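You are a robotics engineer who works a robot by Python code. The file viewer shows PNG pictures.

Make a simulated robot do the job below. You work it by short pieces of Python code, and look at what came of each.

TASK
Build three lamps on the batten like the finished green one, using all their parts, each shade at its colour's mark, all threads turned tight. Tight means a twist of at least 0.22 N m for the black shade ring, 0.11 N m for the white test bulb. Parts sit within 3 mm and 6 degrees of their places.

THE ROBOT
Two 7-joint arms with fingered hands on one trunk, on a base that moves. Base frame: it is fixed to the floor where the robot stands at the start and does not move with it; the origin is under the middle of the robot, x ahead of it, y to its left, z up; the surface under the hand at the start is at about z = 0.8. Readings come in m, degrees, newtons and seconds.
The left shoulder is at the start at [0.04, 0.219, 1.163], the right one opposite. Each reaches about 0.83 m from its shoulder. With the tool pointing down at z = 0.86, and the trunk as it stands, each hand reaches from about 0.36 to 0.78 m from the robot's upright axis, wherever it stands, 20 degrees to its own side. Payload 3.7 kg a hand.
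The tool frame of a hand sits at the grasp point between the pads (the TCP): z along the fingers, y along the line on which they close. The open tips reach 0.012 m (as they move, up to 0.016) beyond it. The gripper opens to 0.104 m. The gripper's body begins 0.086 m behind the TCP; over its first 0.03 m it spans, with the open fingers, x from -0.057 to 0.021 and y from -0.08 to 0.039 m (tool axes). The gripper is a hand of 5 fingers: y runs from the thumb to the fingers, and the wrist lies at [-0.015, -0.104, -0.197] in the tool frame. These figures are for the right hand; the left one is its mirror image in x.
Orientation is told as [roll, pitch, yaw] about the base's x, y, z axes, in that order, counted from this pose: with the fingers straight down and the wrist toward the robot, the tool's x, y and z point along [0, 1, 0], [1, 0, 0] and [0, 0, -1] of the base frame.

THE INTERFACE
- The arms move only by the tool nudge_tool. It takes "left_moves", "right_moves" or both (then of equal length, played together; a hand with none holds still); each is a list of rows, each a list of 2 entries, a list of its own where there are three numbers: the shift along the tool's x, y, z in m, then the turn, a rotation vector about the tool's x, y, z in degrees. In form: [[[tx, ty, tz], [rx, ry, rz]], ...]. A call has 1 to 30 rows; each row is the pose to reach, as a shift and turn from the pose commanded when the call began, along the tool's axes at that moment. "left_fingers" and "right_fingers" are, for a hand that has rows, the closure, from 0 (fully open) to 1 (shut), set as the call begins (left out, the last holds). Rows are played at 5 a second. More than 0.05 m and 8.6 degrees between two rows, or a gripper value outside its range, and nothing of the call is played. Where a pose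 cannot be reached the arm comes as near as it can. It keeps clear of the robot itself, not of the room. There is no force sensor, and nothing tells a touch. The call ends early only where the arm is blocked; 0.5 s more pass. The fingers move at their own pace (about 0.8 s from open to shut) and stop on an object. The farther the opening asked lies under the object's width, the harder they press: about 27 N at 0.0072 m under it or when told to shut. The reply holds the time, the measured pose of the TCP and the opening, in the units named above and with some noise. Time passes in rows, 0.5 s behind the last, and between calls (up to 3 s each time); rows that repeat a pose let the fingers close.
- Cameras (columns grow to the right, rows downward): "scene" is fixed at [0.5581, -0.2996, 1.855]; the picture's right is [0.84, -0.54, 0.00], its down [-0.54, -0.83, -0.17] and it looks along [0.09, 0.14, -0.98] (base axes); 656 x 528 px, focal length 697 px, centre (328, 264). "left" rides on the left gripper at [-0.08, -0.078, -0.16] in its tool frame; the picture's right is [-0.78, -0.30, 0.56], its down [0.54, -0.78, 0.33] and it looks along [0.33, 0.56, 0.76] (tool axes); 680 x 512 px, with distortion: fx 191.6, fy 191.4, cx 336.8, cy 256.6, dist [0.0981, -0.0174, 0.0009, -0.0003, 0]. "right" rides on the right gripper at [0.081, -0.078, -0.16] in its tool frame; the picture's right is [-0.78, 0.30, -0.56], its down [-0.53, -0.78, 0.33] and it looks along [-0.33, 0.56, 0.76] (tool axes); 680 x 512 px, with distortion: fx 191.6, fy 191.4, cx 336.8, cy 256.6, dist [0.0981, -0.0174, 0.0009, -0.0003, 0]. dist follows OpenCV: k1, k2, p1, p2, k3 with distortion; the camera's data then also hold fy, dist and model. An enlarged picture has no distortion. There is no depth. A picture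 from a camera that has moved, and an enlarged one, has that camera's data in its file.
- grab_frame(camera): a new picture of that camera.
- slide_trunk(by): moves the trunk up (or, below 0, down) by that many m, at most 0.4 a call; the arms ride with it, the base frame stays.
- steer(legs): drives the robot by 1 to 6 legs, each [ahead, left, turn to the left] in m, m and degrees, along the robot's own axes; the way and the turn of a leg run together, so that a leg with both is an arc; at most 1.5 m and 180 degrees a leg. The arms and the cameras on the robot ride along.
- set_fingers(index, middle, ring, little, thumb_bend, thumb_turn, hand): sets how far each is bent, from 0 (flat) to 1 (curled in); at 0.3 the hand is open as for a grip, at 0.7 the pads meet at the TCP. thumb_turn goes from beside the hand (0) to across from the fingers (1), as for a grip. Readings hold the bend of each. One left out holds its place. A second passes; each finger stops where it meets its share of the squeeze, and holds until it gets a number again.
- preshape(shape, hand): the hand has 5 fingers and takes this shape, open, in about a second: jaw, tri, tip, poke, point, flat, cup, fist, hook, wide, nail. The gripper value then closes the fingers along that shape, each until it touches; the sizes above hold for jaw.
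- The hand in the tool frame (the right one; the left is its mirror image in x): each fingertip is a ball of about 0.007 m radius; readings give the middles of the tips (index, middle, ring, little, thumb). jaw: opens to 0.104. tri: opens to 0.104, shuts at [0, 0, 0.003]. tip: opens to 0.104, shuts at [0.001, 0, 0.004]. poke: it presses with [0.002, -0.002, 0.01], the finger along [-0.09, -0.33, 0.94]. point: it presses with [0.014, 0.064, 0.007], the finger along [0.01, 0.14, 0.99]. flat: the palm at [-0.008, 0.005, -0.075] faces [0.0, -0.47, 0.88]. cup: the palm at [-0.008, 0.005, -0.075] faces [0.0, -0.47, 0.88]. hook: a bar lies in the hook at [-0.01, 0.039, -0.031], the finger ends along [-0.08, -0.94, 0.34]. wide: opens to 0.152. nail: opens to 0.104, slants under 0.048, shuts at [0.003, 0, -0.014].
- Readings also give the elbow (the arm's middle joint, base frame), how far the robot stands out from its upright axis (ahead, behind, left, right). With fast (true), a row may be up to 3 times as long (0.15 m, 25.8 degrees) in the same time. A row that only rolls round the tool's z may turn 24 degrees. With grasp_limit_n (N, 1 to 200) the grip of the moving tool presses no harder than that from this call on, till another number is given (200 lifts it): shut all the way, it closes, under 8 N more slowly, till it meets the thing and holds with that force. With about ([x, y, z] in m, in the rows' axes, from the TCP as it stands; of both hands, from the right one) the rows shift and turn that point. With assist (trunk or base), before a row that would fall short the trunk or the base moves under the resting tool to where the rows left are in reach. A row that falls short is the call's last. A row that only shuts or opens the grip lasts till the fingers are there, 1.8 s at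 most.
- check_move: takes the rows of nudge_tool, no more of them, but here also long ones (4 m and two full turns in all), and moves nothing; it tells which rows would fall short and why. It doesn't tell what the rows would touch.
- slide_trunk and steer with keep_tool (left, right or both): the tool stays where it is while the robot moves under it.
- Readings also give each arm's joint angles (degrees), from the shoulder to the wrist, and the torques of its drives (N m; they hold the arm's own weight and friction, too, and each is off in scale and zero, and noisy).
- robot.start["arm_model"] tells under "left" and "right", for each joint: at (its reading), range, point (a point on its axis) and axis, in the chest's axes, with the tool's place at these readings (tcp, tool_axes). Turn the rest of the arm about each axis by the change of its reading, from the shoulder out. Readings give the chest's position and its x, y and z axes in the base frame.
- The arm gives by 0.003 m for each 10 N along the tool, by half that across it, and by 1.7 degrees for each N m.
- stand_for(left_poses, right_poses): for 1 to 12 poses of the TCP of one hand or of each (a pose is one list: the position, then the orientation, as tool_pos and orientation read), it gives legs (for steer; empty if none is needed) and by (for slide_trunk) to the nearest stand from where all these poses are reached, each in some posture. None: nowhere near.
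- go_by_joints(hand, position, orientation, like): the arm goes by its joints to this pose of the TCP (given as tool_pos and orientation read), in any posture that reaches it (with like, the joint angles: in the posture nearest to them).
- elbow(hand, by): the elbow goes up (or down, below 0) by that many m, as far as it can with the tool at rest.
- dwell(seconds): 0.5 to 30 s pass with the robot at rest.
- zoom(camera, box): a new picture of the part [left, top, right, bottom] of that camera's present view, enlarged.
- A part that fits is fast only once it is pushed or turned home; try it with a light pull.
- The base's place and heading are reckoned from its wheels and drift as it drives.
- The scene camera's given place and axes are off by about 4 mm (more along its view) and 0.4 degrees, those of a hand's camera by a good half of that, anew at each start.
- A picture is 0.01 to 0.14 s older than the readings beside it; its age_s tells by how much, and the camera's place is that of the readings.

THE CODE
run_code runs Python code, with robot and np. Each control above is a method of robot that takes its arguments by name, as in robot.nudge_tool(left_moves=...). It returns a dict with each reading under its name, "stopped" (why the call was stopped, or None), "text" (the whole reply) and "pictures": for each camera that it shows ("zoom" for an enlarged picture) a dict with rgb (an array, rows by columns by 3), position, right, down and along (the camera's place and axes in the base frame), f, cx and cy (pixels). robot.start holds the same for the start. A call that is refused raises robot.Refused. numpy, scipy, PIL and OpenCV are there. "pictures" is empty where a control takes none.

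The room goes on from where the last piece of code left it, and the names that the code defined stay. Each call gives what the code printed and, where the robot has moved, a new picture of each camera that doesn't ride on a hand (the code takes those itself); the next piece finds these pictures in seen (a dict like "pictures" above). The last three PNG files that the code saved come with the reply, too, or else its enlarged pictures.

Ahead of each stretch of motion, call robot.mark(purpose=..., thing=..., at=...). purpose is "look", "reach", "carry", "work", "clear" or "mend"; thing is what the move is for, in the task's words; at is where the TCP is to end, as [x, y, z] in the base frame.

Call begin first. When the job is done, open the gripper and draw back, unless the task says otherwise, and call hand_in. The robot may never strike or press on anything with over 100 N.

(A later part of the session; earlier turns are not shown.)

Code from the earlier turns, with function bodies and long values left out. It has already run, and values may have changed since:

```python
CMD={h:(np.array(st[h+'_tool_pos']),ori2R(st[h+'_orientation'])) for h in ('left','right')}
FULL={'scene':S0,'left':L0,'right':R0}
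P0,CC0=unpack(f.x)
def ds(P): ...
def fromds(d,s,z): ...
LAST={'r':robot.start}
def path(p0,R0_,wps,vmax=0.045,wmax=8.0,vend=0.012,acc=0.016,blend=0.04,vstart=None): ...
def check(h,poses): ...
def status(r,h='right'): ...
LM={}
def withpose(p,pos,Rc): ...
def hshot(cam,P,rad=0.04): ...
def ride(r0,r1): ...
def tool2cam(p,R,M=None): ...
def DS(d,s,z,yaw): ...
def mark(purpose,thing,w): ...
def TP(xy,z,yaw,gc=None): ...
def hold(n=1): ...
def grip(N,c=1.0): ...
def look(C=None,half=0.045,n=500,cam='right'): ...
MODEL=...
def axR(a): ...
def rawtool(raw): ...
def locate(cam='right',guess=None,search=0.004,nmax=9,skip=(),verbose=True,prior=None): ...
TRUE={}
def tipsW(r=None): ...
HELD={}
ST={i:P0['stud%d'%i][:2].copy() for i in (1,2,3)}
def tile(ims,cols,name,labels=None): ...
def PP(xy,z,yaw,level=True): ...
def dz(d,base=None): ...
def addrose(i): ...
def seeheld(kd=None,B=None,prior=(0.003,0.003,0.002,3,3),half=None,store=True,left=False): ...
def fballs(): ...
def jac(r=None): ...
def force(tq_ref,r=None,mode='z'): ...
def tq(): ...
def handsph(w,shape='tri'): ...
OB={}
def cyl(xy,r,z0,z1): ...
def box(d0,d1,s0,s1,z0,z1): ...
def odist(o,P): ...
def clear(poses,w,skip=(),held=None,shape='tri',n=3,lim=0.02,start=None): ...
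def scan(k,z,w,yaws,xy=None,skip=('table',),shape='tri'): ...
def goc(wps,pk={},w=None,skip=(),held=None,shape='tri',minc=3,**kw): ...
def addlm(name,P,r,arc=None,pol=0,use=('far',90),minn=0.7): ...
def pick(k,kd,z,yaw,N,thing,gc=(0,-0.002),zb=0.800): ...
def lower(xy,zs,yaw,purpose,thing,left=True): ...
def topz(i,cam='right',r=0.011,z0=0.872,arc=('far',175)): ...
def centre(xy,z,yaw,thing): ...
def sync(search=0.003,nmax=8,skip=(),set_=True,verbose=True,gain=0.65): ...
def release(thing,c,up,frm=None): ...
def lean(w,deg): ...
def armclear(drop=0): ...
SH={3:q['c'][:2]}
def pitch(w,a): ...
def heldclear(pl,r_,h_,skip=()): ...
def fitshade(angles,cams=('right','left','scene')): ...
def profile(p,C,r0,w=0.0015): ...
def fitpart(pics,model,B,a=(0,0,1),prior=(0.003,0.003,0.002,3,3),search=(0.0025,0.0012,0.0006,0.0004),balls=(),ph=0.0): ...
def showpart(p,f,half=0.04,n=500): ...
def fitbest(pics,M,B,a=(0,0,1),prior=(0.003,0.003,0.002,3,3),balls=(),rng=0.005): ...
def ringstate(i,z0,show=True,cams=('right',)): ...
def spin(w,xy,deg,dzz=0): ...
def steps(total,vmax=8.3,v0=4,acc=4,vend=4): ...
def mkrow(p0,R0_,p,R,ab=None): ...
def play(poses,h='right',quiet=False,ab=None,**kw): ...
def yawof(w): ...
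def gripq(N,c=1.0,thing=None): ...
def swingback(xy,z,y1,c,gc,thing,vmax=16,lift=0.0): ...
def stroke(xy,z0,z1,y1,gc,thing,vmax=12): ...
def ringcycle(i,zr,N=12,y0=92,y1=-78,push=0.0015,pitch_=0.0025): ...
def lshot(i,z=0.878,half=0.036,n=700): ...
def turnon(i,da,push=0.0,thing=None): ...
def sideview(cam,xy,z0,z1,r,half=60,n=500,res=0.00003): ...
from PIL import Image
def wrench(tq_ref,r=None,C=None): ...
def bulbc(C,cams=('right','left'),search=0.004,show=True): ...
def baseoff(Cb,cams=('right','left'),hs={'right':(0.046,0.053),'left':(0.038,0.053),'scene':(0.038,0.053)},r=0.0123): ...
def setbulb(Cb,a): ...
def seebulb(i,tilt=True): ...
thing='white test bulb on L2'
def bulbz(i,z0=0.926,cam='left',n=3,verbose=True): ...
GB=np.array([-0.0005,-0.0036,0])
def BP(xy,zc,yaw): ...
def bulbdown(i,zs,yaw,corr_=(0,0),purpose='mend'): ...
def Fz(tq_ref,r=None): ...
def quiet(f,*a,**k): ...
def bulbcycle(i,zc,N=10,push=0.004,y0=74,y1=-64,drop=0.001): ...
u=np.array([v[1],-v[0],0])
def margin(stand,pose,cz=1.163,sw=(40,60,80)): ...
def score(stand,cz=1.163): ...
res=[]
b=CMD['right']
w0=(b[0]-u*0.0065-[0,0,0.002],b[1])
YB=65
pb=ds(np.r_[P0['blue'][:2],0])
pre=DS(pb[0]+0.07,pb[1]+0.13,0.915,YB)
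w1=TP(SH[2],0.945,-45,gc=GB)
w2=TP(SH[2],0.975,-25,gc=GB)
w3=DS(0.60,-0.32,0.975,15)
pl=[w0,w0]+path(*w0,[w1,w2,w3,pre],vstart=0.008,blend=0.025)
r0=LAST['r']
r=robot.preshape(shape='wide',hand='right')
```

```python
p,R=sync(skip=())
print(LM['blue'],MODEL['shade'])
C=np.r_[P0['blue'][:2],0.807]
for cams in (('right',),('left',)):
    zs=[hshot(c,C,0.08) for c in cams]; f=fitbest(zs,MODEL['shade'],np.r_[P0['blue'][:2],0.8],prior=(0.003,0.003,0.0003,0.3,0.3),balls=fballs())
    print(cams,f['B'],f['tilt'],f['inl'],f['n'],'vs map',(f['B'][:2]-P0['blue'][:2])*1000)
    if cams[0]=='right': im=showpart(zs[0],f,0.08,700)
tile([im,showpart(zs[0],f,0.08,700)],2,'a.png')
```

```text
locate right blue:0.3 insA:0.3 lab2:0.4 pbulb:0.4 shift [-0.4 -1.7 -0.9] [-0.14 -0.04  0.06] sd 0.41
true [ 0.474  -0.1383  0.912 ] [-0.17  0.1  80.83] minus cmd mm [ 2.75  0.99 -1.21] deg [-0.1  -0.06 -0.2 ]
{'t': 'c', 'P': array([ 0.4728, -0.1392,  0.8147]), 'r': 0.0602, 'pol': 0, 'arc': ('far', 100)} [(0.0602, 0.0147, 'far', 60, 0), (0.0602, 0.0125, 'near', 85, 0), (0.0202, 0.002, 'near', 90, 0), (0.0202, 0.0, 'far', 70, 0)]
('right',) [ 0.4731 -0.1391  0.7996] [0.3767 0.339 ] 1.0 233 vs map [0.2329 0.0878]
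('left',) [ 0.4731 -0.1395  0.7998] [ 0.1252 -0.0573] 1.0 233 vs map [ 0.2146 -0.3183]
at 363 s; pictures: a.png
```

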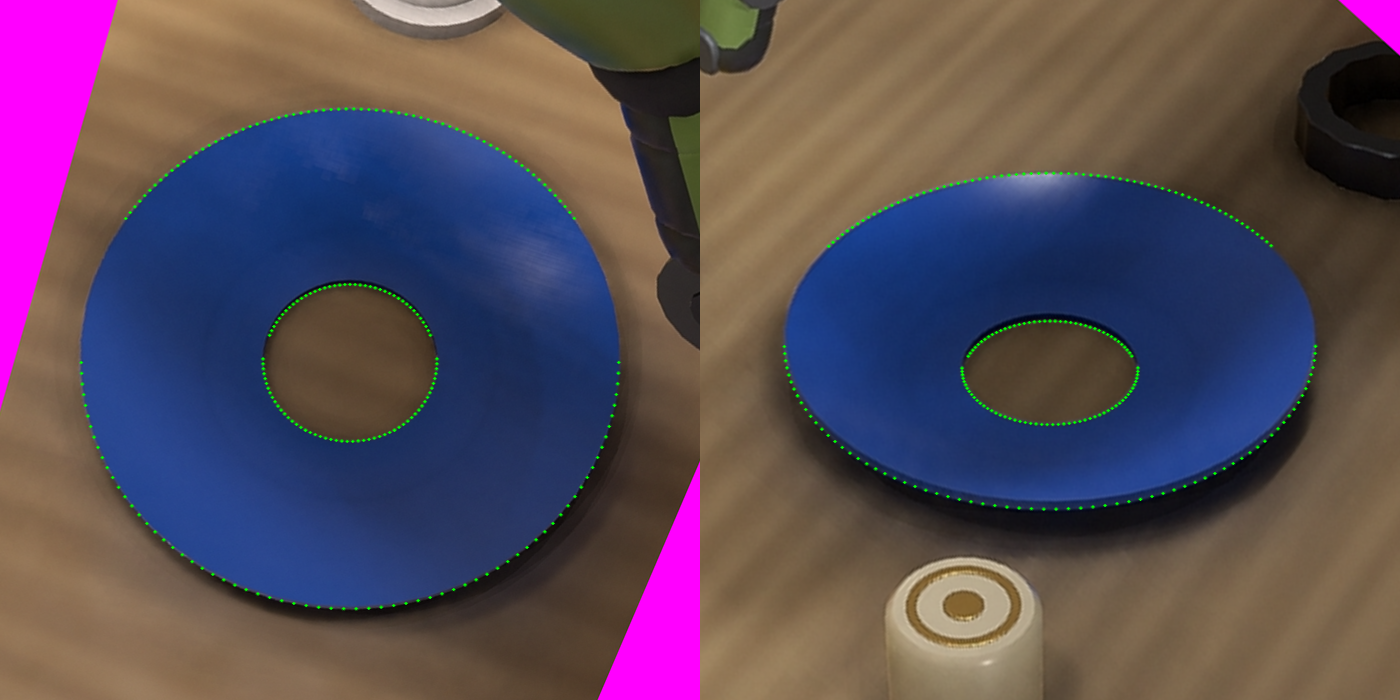

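```python
g=pitch(TP(P0['blue'],0.8070,YB,gc=(-0.001,-0.001)),-2.2); pre=dz(0.022,g)
print(clear([g],0.138,skip=('blue','table'),shape='jaw'))
mark('reach','blue shade',g); goc([pre],pk=dict(vend=0.008),fingers=0.09,quiet=True); sync()
r=goc([g],pk=dict(vend=0.004,acc=0.008)); print(r['right_fingertips']); sync(set_=False)
print(tipsW()[:,2])
```

```text
{'ringB': 14}
locate right insA:0.2 pbulb:0.2 shift [-0.4  0.4 -1. ] [-0.04  0.02  0.08] sd 0.59
true [ 0.4724 -0.1386  0.8288] [-0.03 -1.84 80.88] minus cmd mm [ 0.36 -0.51 -0.2 ] deg [-0.36  0.03 -0.11]
t=366.1 right pos [ 0.4717 -0.1378  0.8066] ori [-0.4 -2.3 80.7] err mm [-0.3  0.2 -0.4] deg [ 0.04 -0.41 -0.3 ] open 0.1391 q [72.6, 48.6, -109.3, 131.7, 34.5, -40.9, 38.4] chest z 1.1593 
[[0.0063, 0.0763, -0.0079], [-0.0108, 0.076, -0.0071], [-0.0287, 0.0774, -0.0102], [-0.044, 0.0727, -0.0322], [0.0001, -0.0775, -0.0088]]
locate right insA:0.2 labP:0.2 pbulb:0.3 shift [ 0.5 -1.  -0.4] [0.02 0.   0.15] sd 0.55
true [ 0.4722 -0.1372  0.8065] [-0.32 -2.36 80.79] minus cmd mm [ 0.18  0.86 -0.46] deg [ 0.11 -0.34 -0.21]
[0.8175 0.8168 0.8201 0.8419 0.8121]
at 366 s; pictures: scene, 1837_zoom.png, 1838_zoom.png, 1839_zoom.png
```

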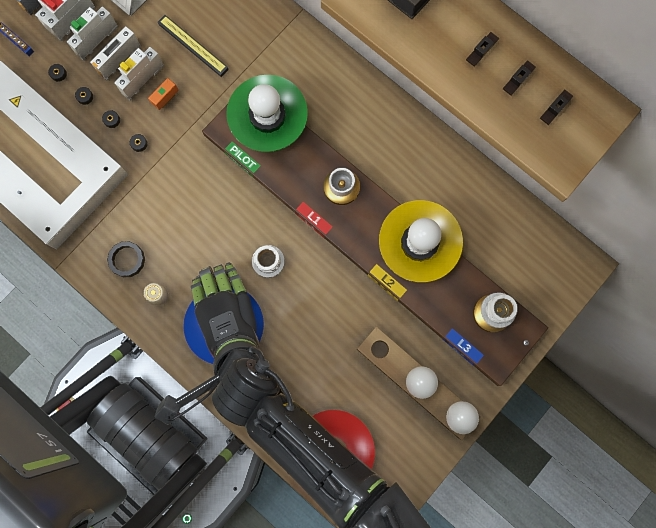

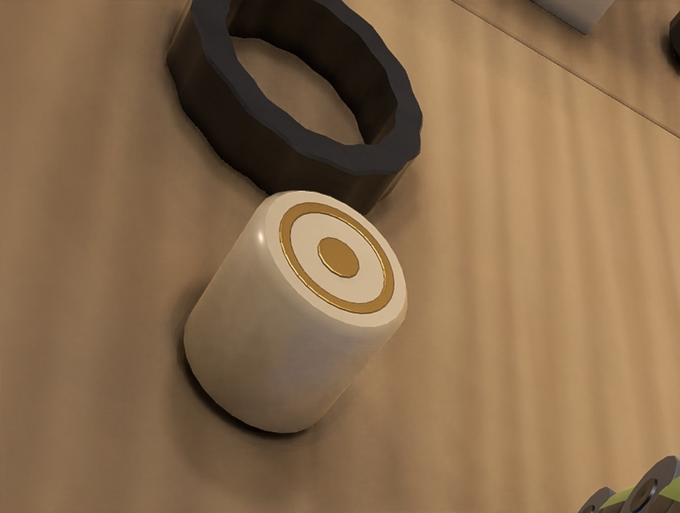

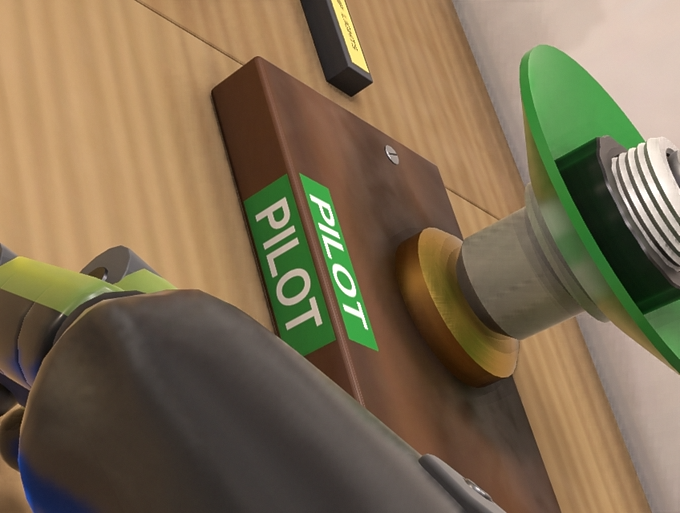

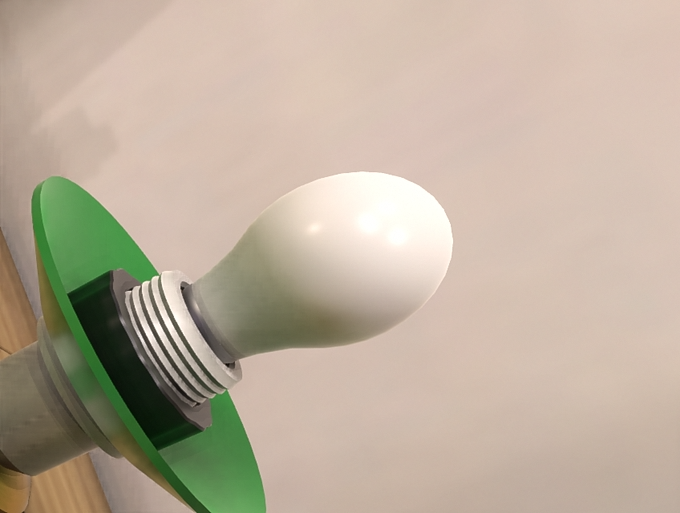

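```python
grip(10,0.26); LM.pop('blue',None); OB.pop('blue',None); sync(set_=False)
p,R=TRUE['p']; HELD.update(kind='shade',B=R.T@(np.r_[P0['blue'][:2],0.8]-p),a=R.T@np.array([0,0,1.]))
f=fitshade((0,4,-4),cams=('right','left')); print(tipsW()[:,2])
```

```text
t=367.4 right pos [ 0.4725 -0.1377  0.8071] ori [-0.3 -2.4 80.8] err mm [0.5 0.3 0.1] deg [ 0.15 -0.33 -0.2 ] open 0.1156 q [72.7, 48.7, -109.2, 131.8, 34.6, -40.8, 38.4] chest z 1.1593 
[[0.0053, 0.0637, 0.0003], [-0.0108, 0.0627, 0.0018], [-0.0277, 0.0574, 0.0004], [-0.0435, 0.0553, -0.0183], [0.0005, -0.0656, -0.0021]] [0.27, 0.28, 0.31, 0.32, 0.09, 0.97]
locate right insA:0.2 labP:0.3 pbulb:0.3 shift [ 0.4 -1.  -0.4] [0.01 0.   0.14] sd 0.55
true [ 0.4721 -0.1373  0.8071] [-0.31 -2.44 80.79] minus cmd mm [0.12 0.75 0.11] deg [ 0.19 -0.34 -0.21]
[ 0.4721 -0.1393  0.8007] [0.1815 1.2216] 0.9722921914357683 397 0.0426776002762675 [-0.0002 -0.0023  0.0063] [-0.2912  3.6715]
0 radius 0.0657 height over rim middle -0.0034
1 radius 0.0654 height over rim middle -0.0049
2 radius 0.0652 height over rim middle -0.0037
3 radius 0.0706 height over rim middle 0.0149
4 radius 0.0637 height over rim middle -0.0092
[0.8095 0.808  0.8093 0.828  0.8064]
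at 367 s; pictures: scene, a.png
```

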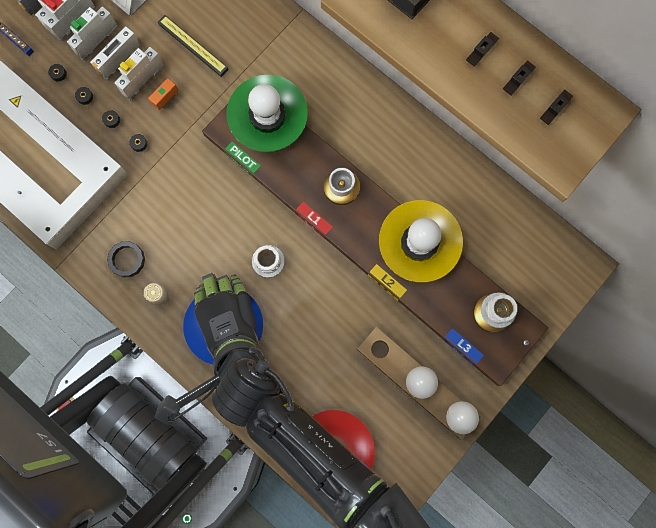

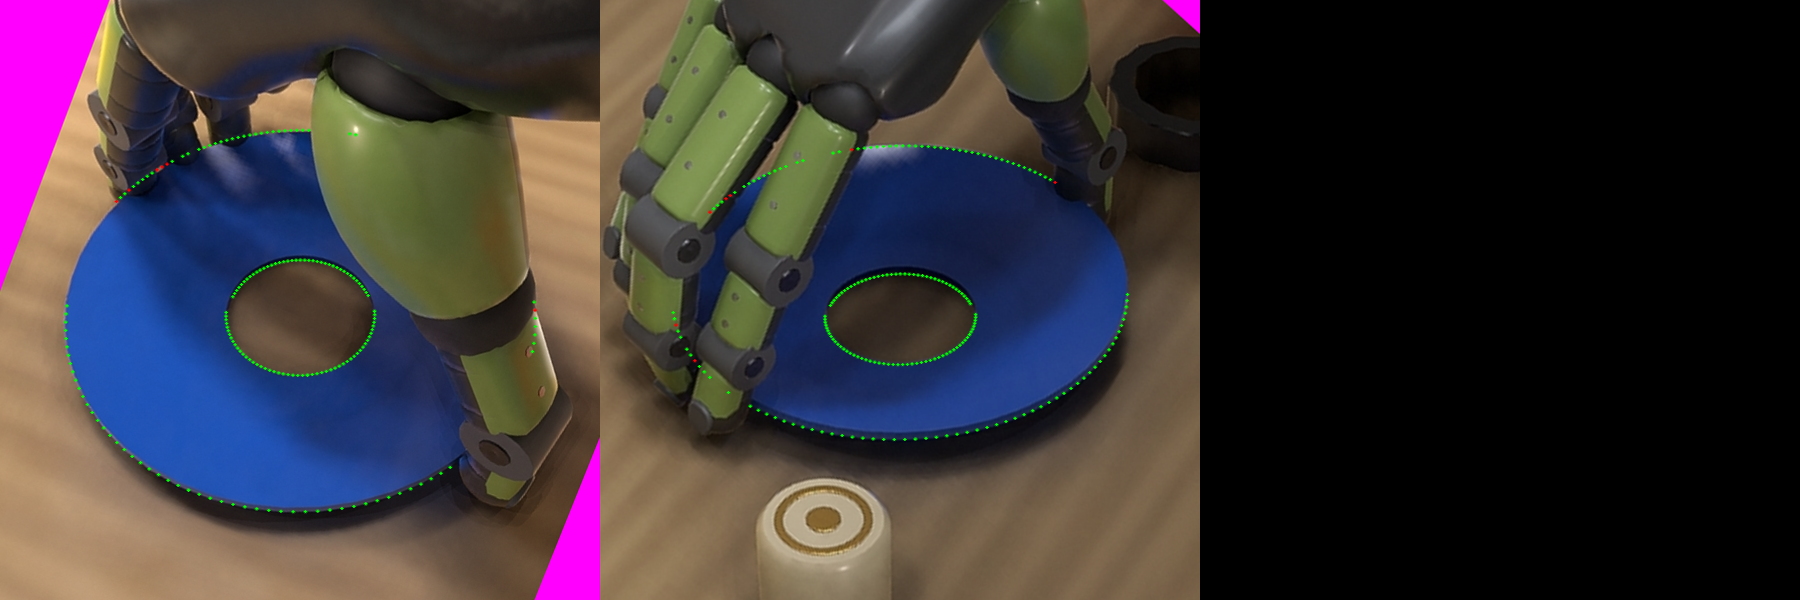

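```python
mark('reach','blue shade',CMD['right'])
r=robot.set_fingers(ring=0.2,little=0.2,hand='right'); LAST['r']=r; print(r['right_fingertips'],r['right_bend'],r['right_opening'])
b=CMD['right']; rows=[dz(d,b) for d in (0.003,0.008,0.015)]; mark('carry','blue shade',rows[-1]); r=play(rows); print(r['right_fingertips'],r['right_bend'])
HELD.update(B=R.T@(f['B']-p),a=R.T@f['a']); sync(); f=fitshade((0,6,-6),cams=('right','left'))
```

```text
[[0.0064, 0.0645, 0.0003], [-0.0112, 0.0623, 0.0022], [-0.0295, 0.0715, -0.0046], [-0.0459, 0.0587, -0.02], [0.0005, -0.0644, -0.0022]] [0.26, 0.29, 0.21, 0.27, 0.1, 0.97] 0.1141
t=369.4 right pos [ 0.4721 -0.1381  0.8223] ori [-0.4 -2.2 80.8] err mm [ 0.1 -0.1  0.3] deg [-0.06 -0.39 -0.2 ] open 0.1022 q [74.9, 49.2, -108.6, 133.4, 37.4, -41.9, 37.9] chest z 1.1593 
[[0.0055, 0.057, 0.0028], [-0.0115, 0.0582, 0.0026], [-0.029, 0.073, -0.0048], [-0.044, 0.0601, -0.02], [0.0, -0.0599, -0.0007]] [0.31, 0.31, 0.21, 0.26, 0.2, 0.97]
locate right insA:0.2 labP:0.4 pbulb:0.2 shift [-0.1 -1.  -0.7] [0.04 0.02 0.04] sd 0.54
true [ 0.4727 -0.1377  0.8222] [-0.23 -2.34 80.87] minus cmd mm [0.71 0.35 0.21] deg [ 0.1  -0.25 -0.13]
[ 0.4771 -0.1365  0.8183] [0.3155 0.6535] 0.8641975308641975 162 0.10501591429993695 [-0.0042  0.0017  0.004 ] [-0.4399  3.0367]
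0 radius 0.0560 height over rim middle -0.0096
1 radius 0.0568 height over rim middle -0.0092
2 radius 0.0749 height over rim middle -0.0009
3 radius 0.0694 height over rim middle 0.0138
4 radius 0.0619 height over rim middle -0.0122
at 369 s; pictures: scene, a.png
```

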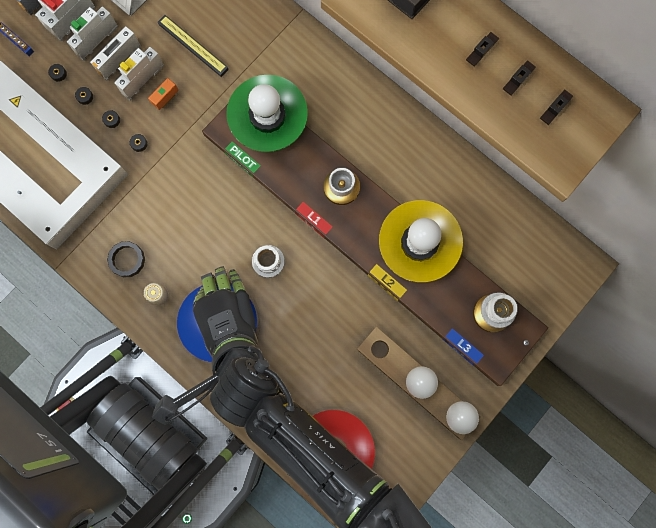

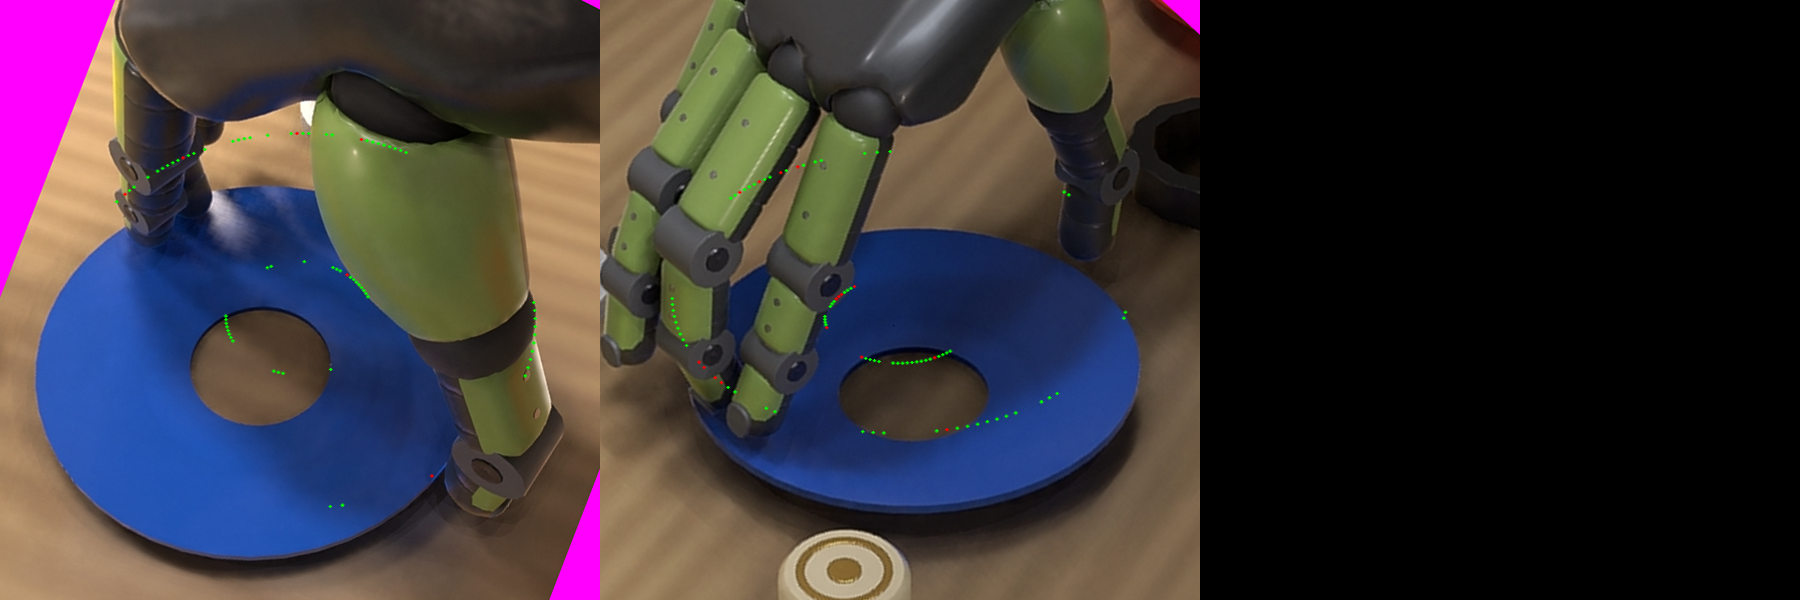

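```python
def findshade(xy0,cams=('right','left'),rng=0.016):
    C=np.r_[xy0[:2],0.807]; zs=[hshot(c,C,0.095) for c in cams]
    f=fitbest(zs,MODEL['shade'],np.r_[xy0[:2],0.8],prior=(0.01,0.01,0.0005,1,1),balls=fballs(),rng=rng)
    print(f['B'],f['tilt'],f['inl'],f['n'],'moved',(f['B'][:2]-xy0[:2])*1000); tile([showpart(z,f,0.08,600) for z in zs],2,'a.png'); return f
f=findshade(P0['blue']+np.array([-0.008,0.004,0]))
```

```text
[ 0.4666 -0.1303  0.8008] [ 1.2636 -0.2741] 0.9851485148514851 404 moved [1.7634 4.9347]
at 369 s; pictures: a.png
```

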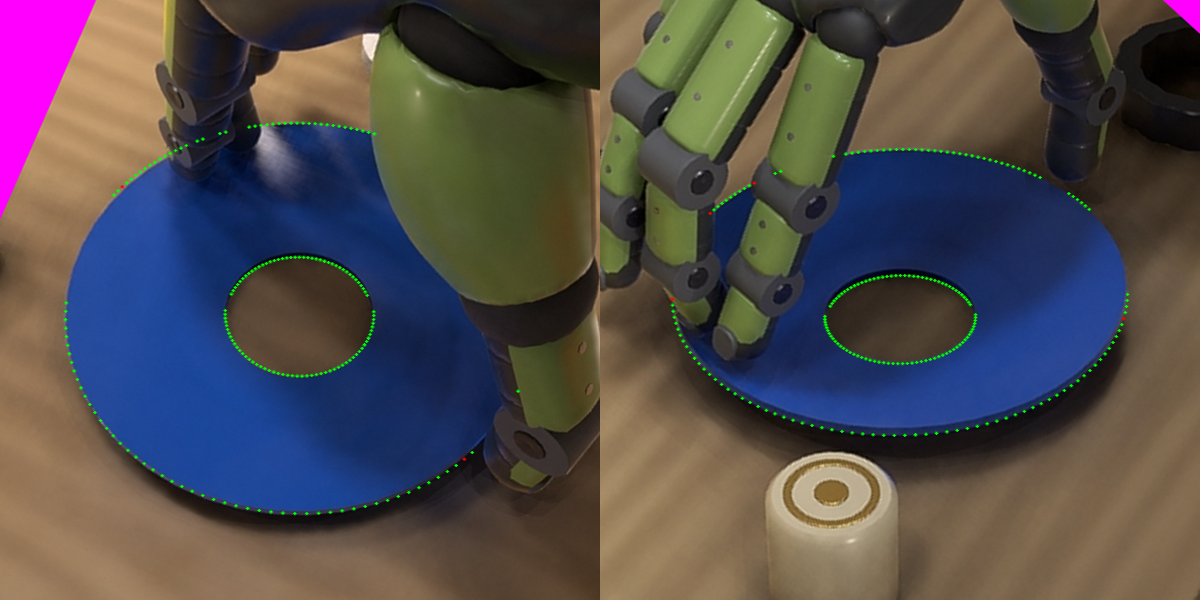

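```python
P0['blue']=np.r_[f['B'][:2],0.8022]
g=pitch(TP(P0['blue'],0.8063,YB,gc=(-0.006,-0.0015)),-1.4); b=CMD['right']
mark('mend','blue shade',g)
play([dz(0.004,b),(np.r_[(b[0][:2]+g[0][:2])/2,0.827],g[1]),dz(0.020,g),dz(0.019,g)],fingers=0.09,quiet=True); sync()
r=goc([g],pk=dict(vend=0.004,acc=0.008),quiet=True); print(r['right_shape'],r['right_fingertips'])
grip(6,0.25); sync(set_=False)
p,R=TRUE['p']; HELD.update(kind='shade',B=R.T@(np.r_[P0['blue'][:2],0.8]-p),a=R.T@np.array([0,0,1.]))
f=fitshade((0,4,-4),cams=('right','left')); print(tipsW()[:,2])
```

```text
locate right insA:0.1 pbulb:0.1 shift [ 0.5 -0.7 -0. ] [0.01 0.   0.04] sd 0.59
true [ 0.4605 -0.1266  0.8244] [ 0.06 -1.59 80.84] minus cmd mm [-0.4   1.2  -0.89] deg [ 0.2   0.03 -0.14]
wide [[0.0058, 0.0761, -0.0077], [-0.0108, 0.0759, -0.0085], [-0.0275, 0.0769, -0.0107], [-0.0445, 0.0726, -0.032], [0.0003, -0.0762, -0.0083]]
t=372.9 right pos [ 0.4602 -0.1275  0.8077] ori [ 0.  -1.4 80.7] err mm [-0.7  0.3  1.4] deg [ 0.   -0.   -0.29] open 0.1208 q [71.3, 45.8, -108.0, 132.2, 34.0, -44.4, 40.3] chest z 1.1593 
[[0.0058, 0.0654, -0.0024], [-0.0107, 0.0663, -0.001], [-0.0266, 0.0631, -0.0019], [-0.043, 0.0592, -0.0215], [0.0002, -0.0632, -0.0014]] [0.27, 0.26, 0.28, 0.28, 0.14, 0.98]
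locate right insA:0.3 labP:0.6 pbulb:0.5 shift [-0.8  0.6 -0.2] [-0.02 -0.01  0.14] sd 0.58
true [ 0.461  -0.1278  0.8066] [ 0.03 -1.43 80.81] minus cmd mm [ 0.07 -0.    0.35] deg [ 0.03  0.03 -0.17]
[ 0.4669 -0.1292  0.8001] [0.2239 0.1118] 0.9464285714285714 392 0.04115245646056619 [-0.0061 -0.0006  0.0066] [-0.1687  1.5754]
0 radius 0.0668 height over rim middle -0.0029
1 radius 0.0668 height over rim middle -0.0042
2 radius 0.0666 height over rim middle -0.0033
3 radius 0.0695 height over rim middle 0.0162
4 radius 0.0632 height over rim middle -0.0074
[0.8107 0.8093 0.8101 0.8296 0.8065]
at 373 s; pictures: scene, a.png
```

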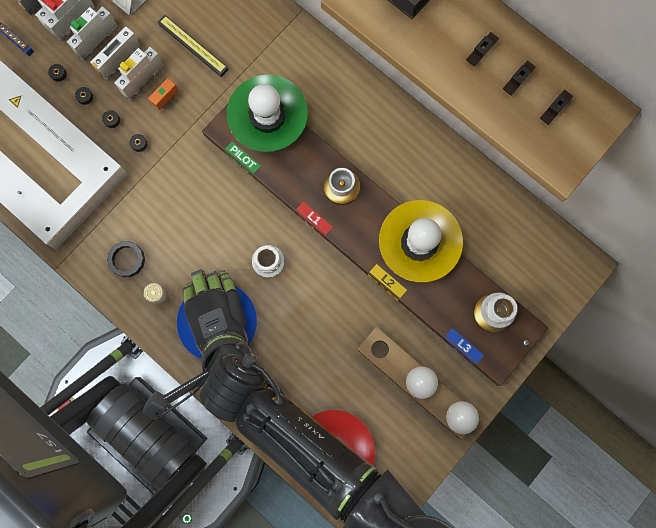

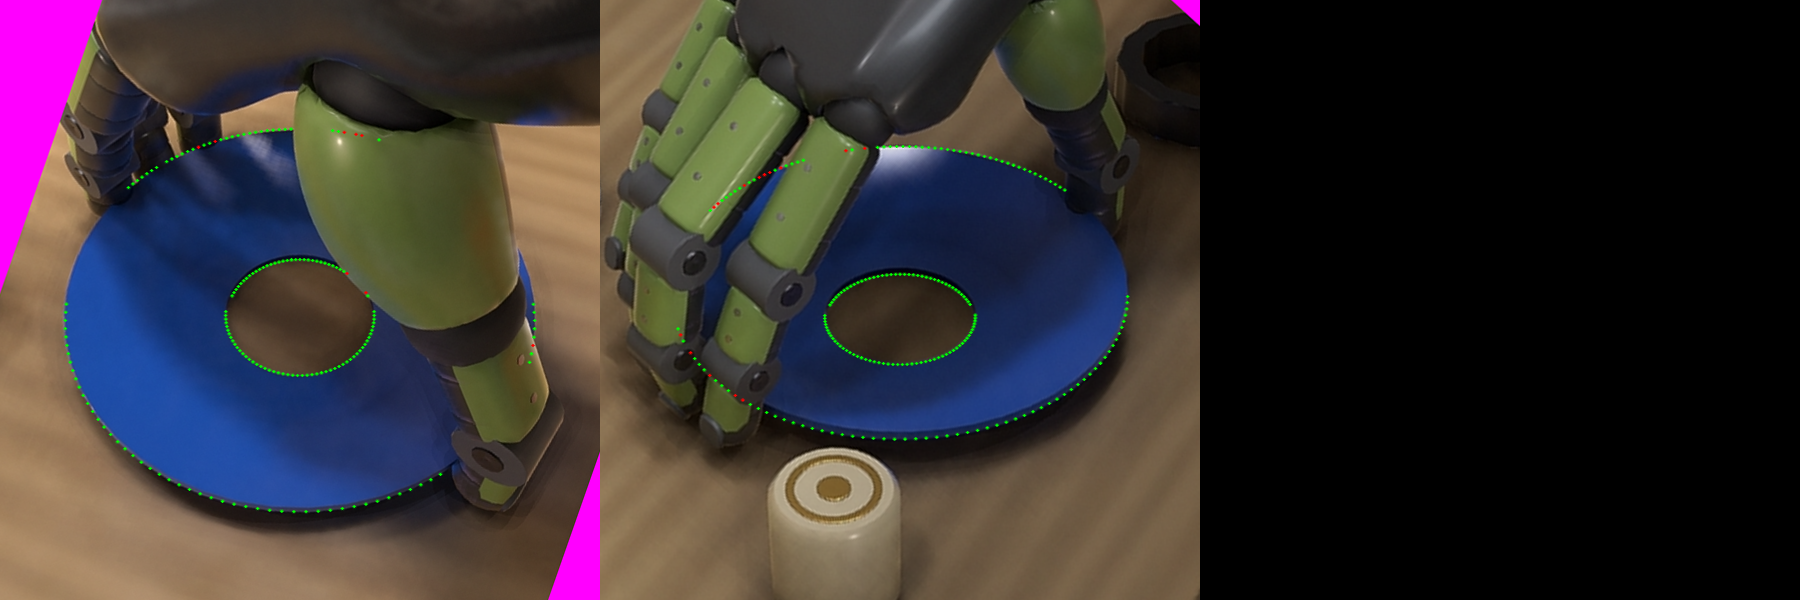

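```python
T=tipsW(); ims=[]
for cam in ('right','left'):
    for j in (0,4):
        im=look(T[j]+[0,0,0.006],0.024,450,cam)[1]['rgb']; ims.append(np.clip(255*(im/255.)**0.6,0,255).astype(np.uint8))
tile(ims,4,'a.png'); print(LAST['r']['right_bend'],tq())
```

```text
[0.27, 0.26, 0.28, 0.28, 0.14, 0.98] [11.53  0.36  4.29  1.28 -0.3   0.69  0.09]
at 373 s; pictures: a.png
```

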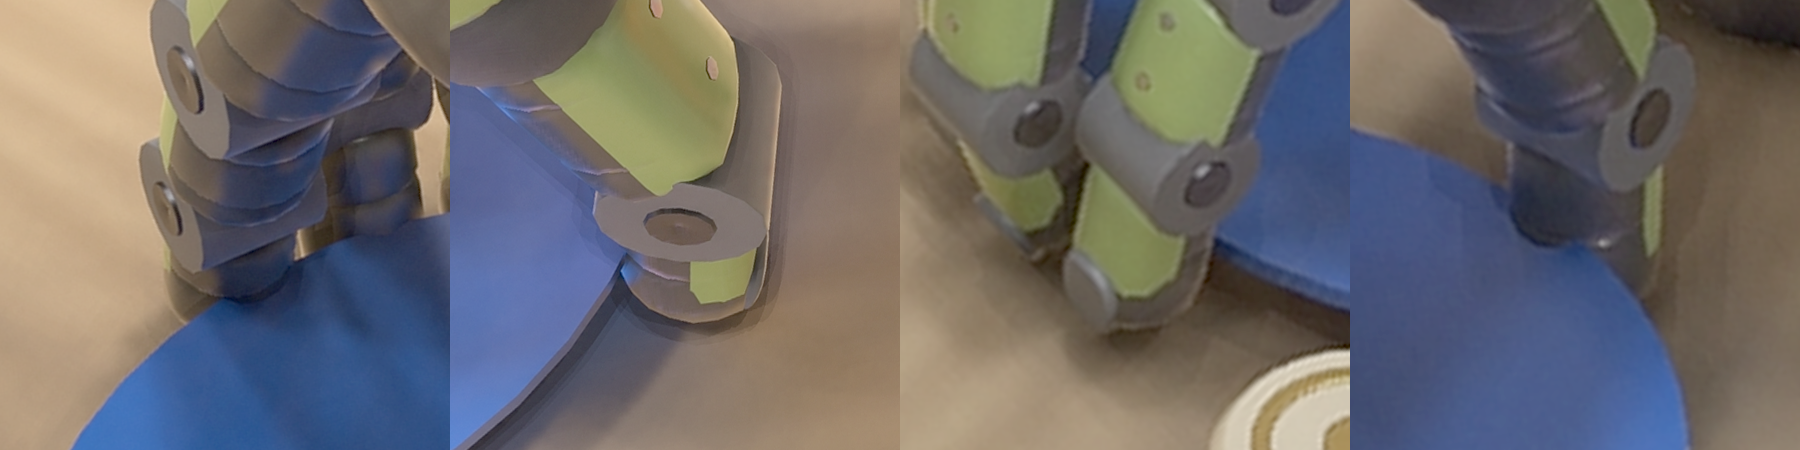

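```python
HELD.update(B=R.T@(f['B']-p),a=R.T@f['a'])
b=CMD['right']; rows=[dz(d,b) for d in (0.002,0.005,0.010,0.015)]; mark('carry','blue shade',rows[-1]); r=play(rows); print(r['right_fingertips'],r['right_bend'])
sync(); f=fitshade((0,8,-8),cams=('right','left'))
```

```text
t=374.2 right pos [ 0.4612 -0.1275  0.8229] ori [-0.1 -1.5 80.7] err mm [0.3 0.3 1.6] deg [ 0.08 -0.11 -0.29] open 0.1189 q [73.4, 46.3, -107.1, 133.9, 36.7, -45.4, 40.1] chest z 1.1593 
[[0.006, 0.0654, -0.0018], [-0.0112, 0.0651, -0.0004], [-0.0275, 0.0621, -0.0005], [-0.0433, 0.0581, -0.0203], [0.0002, -0.0619, -0.0011]] [0.28, 0.27, 0.28, 0.29, 0.19, 0.97]
locate right insA:0.1 pbulb:0.1 shift [0.7 0.5 0.2] [-0.06  0.01  0.08] sd 0.6
true [ 0.4614 -0.1278  0.8221] [ 0.12 -1.55 80.85] minus cmd mm [0.52 0.01 0.84] deg [ 0.16  0.09 -0.14]
[ 0.4673 -0.1291  0.8146] [-0.3663  0.2234] 0.9744897959183674 392 0.04134084948793975 [-0.006  -0.0005  0.0075] [0.5159 1.708 ]
0 radius 0.0667 height over rim middle -0.0022
1 radius 0.0656 height over rim middle -0.0038
2 radius 0.0660 height over rim middle -0.0039
3 radius 0.0689 height over rim middle 0.0156
4 radius 0.0619 height over rim middle -0.0068
at 374 s; pictures: scene, a.png
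```

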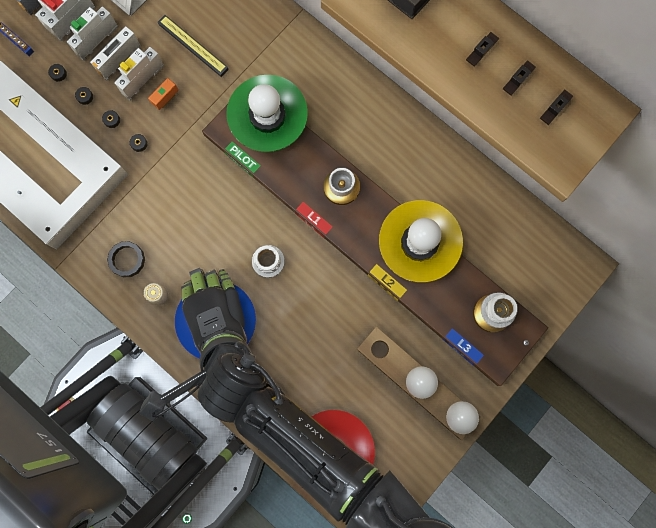

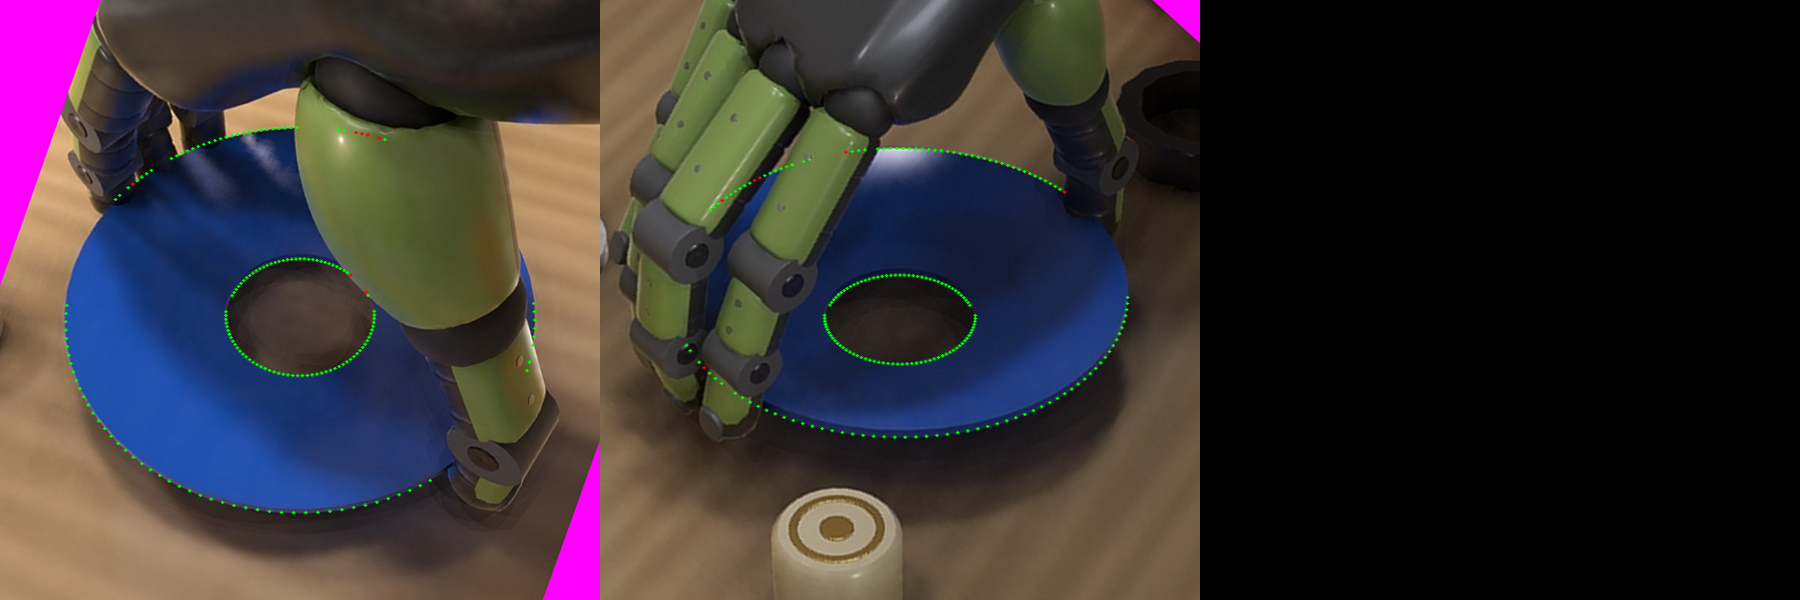

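```python
p,R=TRUE['p']; HELD.update(B=R.T@(f['B']-p),a=R.T@f['a'])
Y3=15; hov=PP(SH[3],0.903,Y3)
wps=[PP(fromds(0.44,-0.30,0)[:2],0.868,58),PP(fromds(0.53,-0.42,0)[:2],0.906,42),PP(fromds(0.63,-0.53,0)[:2],0.907,24),hov]
pl=path(*CMD['right'],wps,vmax=0.036,acc=0.009,vstart=0.006,vend=0.005,blend=0.05)
print(len(pl),check('right',pl),heldclear(pl,0.0605,0.015),clear(pl,0.125,shape='jaw',skip=('table',)))
mark('carry','blue shade',hov); r=play(pl); print(r['right_fingertips']); sync(); f=fitshade((0,8,-8),cams=('right','left')); print('off',(f['B'][:2]-SH[3])*1000)
```

```text
17 every row is in reach {'table': 18, 'L3': 9} {'bulbL2': 14}
t=378.7 right pos [ 0.814  -0.3371  0.9121] ori [ 0.2 -1.7 31.3] err mm [-1.1  0.8  1.5] deg [-0.27 -0.16  0.31] open 0.1168 q [93.1, 61.5, -104.6, 86.2, 83.7, -40.2, 14.1] chest z 1.1621 
[[0.0053, 0.064, -0.0006], [-0.0112, 0.0651, -0.0004], [-0.0275, 0.0624, -0.0003], [-0.0433, 0.0581, -0.0203], [0.0003, -0.0629, -0.0014]]
locate right s3:0.3 lab3:0.1 lab2:0.1 shift [ 0.3  0.6 -1.1] [-0.02 -0.02 -0.01] sd 0.41
true [ 0.8159 -0.3372  0.9122] [ 0.33 -1.65 31.35] minus cmd mm [0.73 0.63 1.58] deg [-0.19 -0.05  0.36]
[ 0.8184 -0.3426  0.9036] [ 0.1208 -0.6627] 0.9925373134328358 402 0.028781206036180465 [-0.0059 -0.0009  0.0085] [-0.2971  1.4119]
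0 radius 0.0656 height over rim middle -0.0030
1 radius 0.0659 height over rim middle -0.0030
2 radius 0.0666 height over rim middle -0.0031
3 radius 0.0691 height over rim middle 0.0168
4 radius 0.0626 height over rim middle -0.0053
off [0.4758 0.5143]
at 379 s; pictures: scene, a.png
```

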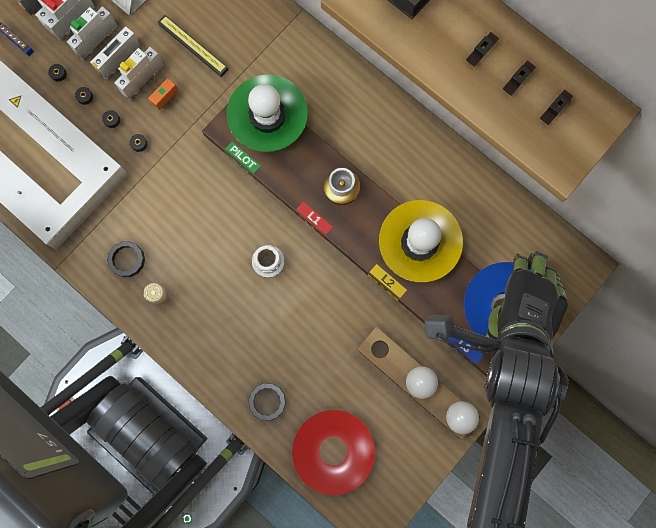

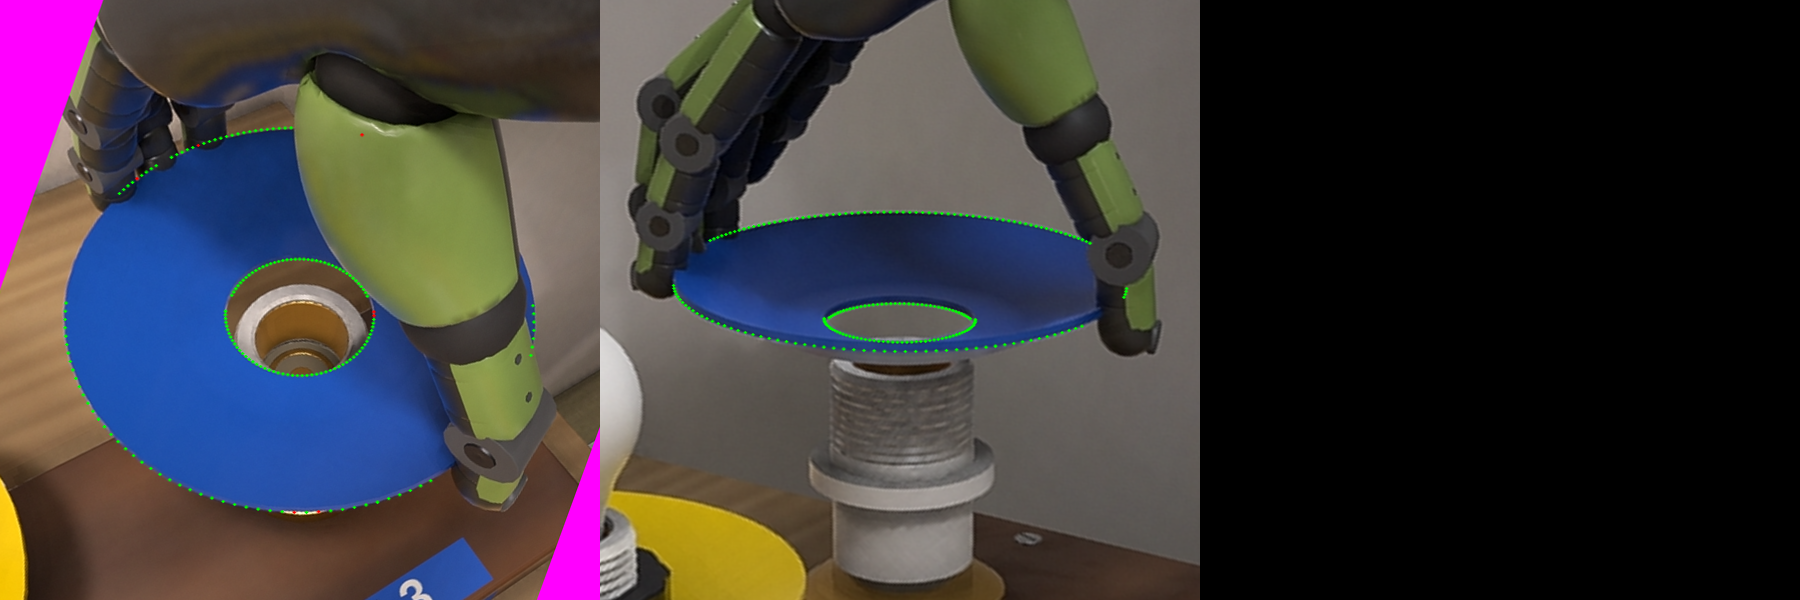

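```python
p,R=TRUE['p']; HELD.update(B=R.T@(f['B']-p),a=R.T@f['a'])
rows=[PP(SH[3],z,Y3) for z in (0.900,0.896,0.892,0.888,0.884)]; mark('carry','blue shade',PP(SH[3],0.866,Y3)); play(rows,quiet=True); sync(set_=False)
f=fitshade((0,),cams=('right','left')); print('off',(f['B'][:2]-SH[3])*1000)
```

```text
locate right s3:0.2 lab3:0.3 lab2:0.2 shift [ 0.4 -0.9 -0.4] [-0.02  0.02  0.05] sd 0.39
true [ 0.8164 -0.3381  0.8915] [-0.29 -1.34 30.92] minus cmd mm [ 1.04 -0.49 -0.96] deg [-0.03  0.07 -0.07]
[ 0.8189 -0.3437  0.883 ] [0.1327 0.0881] 0.9792207792207792 385 0.021512625599890978 [-0.006  -0.001   0.0085] [-0.2777  1.4956]
0 radius 0.0657 height over rim middle -0.0029
1 radius 0.0660 height over rim middle -0.0029
2 radius 0.0667 height over rim middle -0.0030
3 radius 0.0691 height over rim middle 0.0169
4 radius 0.0625 height over rim middle -0.0053
off [ 0.9725 -0.63  ]
at 380 s; pictures: scene, a.png
```

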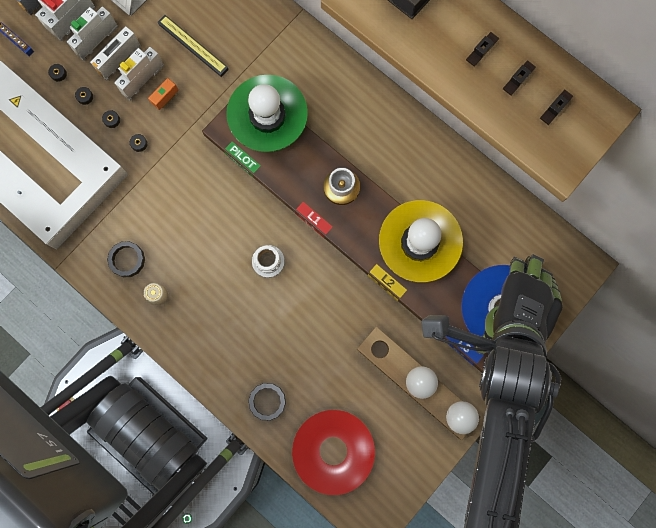

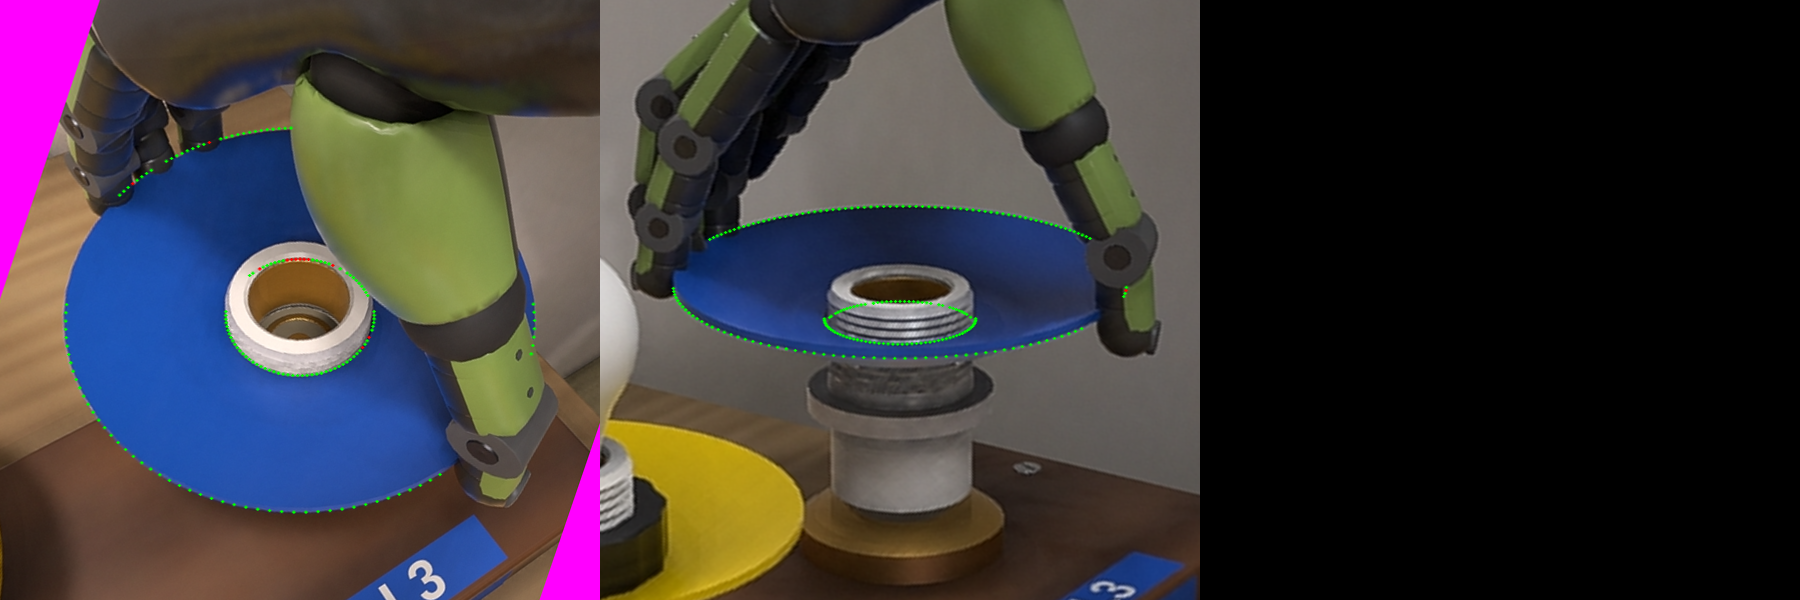

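```python
xy=SH[3]+np.array([-0.0007,0.0004]); t0=tq()
rows=[PP(xy,z,Y3) for z in (0.879,0.874,0.870,0.8675,0.866)]; mark('carry','blue shade',rows[-1]); play(rows,quiet=True); print(force(t0)); sync(set_=False)
f=fitshade((0,),cams=('right','left')); print('off',(f['B'][:2]-SH[3])*1000)
scan('ringB',0.8142,0.070,[50,60,70,80,90,110,130])
```

```text
Fz 1.4 | F(robot axes) [ 1.8  0.3 -0.1]
locate right lab3:0.1 lab2:0.1 shift [-0.4  0.5  0.1] [-0.04 -0.    0.02] sd 0.46
true [ 0.8159 -0.3378  0.8743] [-0.22 -1.43 30.89] minus cmd mm [ 1.22 -0.57 -0.17] deg [ 0.08  0.02 -0.1 ]
[ 0.8185 -0.3433  0.8661] [-0.0449  0.052 ] 0.9819121447028424 387 0.024274721502498795 [-0.006  -0.0009  0.0082] [-0.1534  1.4207]
0 radius 0.0656 height over rim middle -0.0032
1 radius 0.0659 height over rim middle -0.0034
2 radius 0.0666 height over rim middle -0.0035
3 radius 0.0691 height over rim middle 0.0165
4 radius 0.0626 height over rim middle -0.0056
off [ 0.5316 -0.1941]
ringB 50 margin [1, 1, 1] q4 142 {}
ringB 60 margin [4, 4, 4] q4 139 {'red': 18}
ringB 70 margin [7, 7, 7] q4 136 {'red': 13}
ringB 80 margin [10, 10, 10] q4 133 {'red': 9}
ringB 90 margin [14, 14, 14] q4 129 {'red': 7}
ringB 110 margin [10, 19, 19] q4 124 {'red': 9}
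ringB 130 margin [1, 19, 25] q4 118 {'red': 18}
at 381 s; pictures: scene, a.png
```

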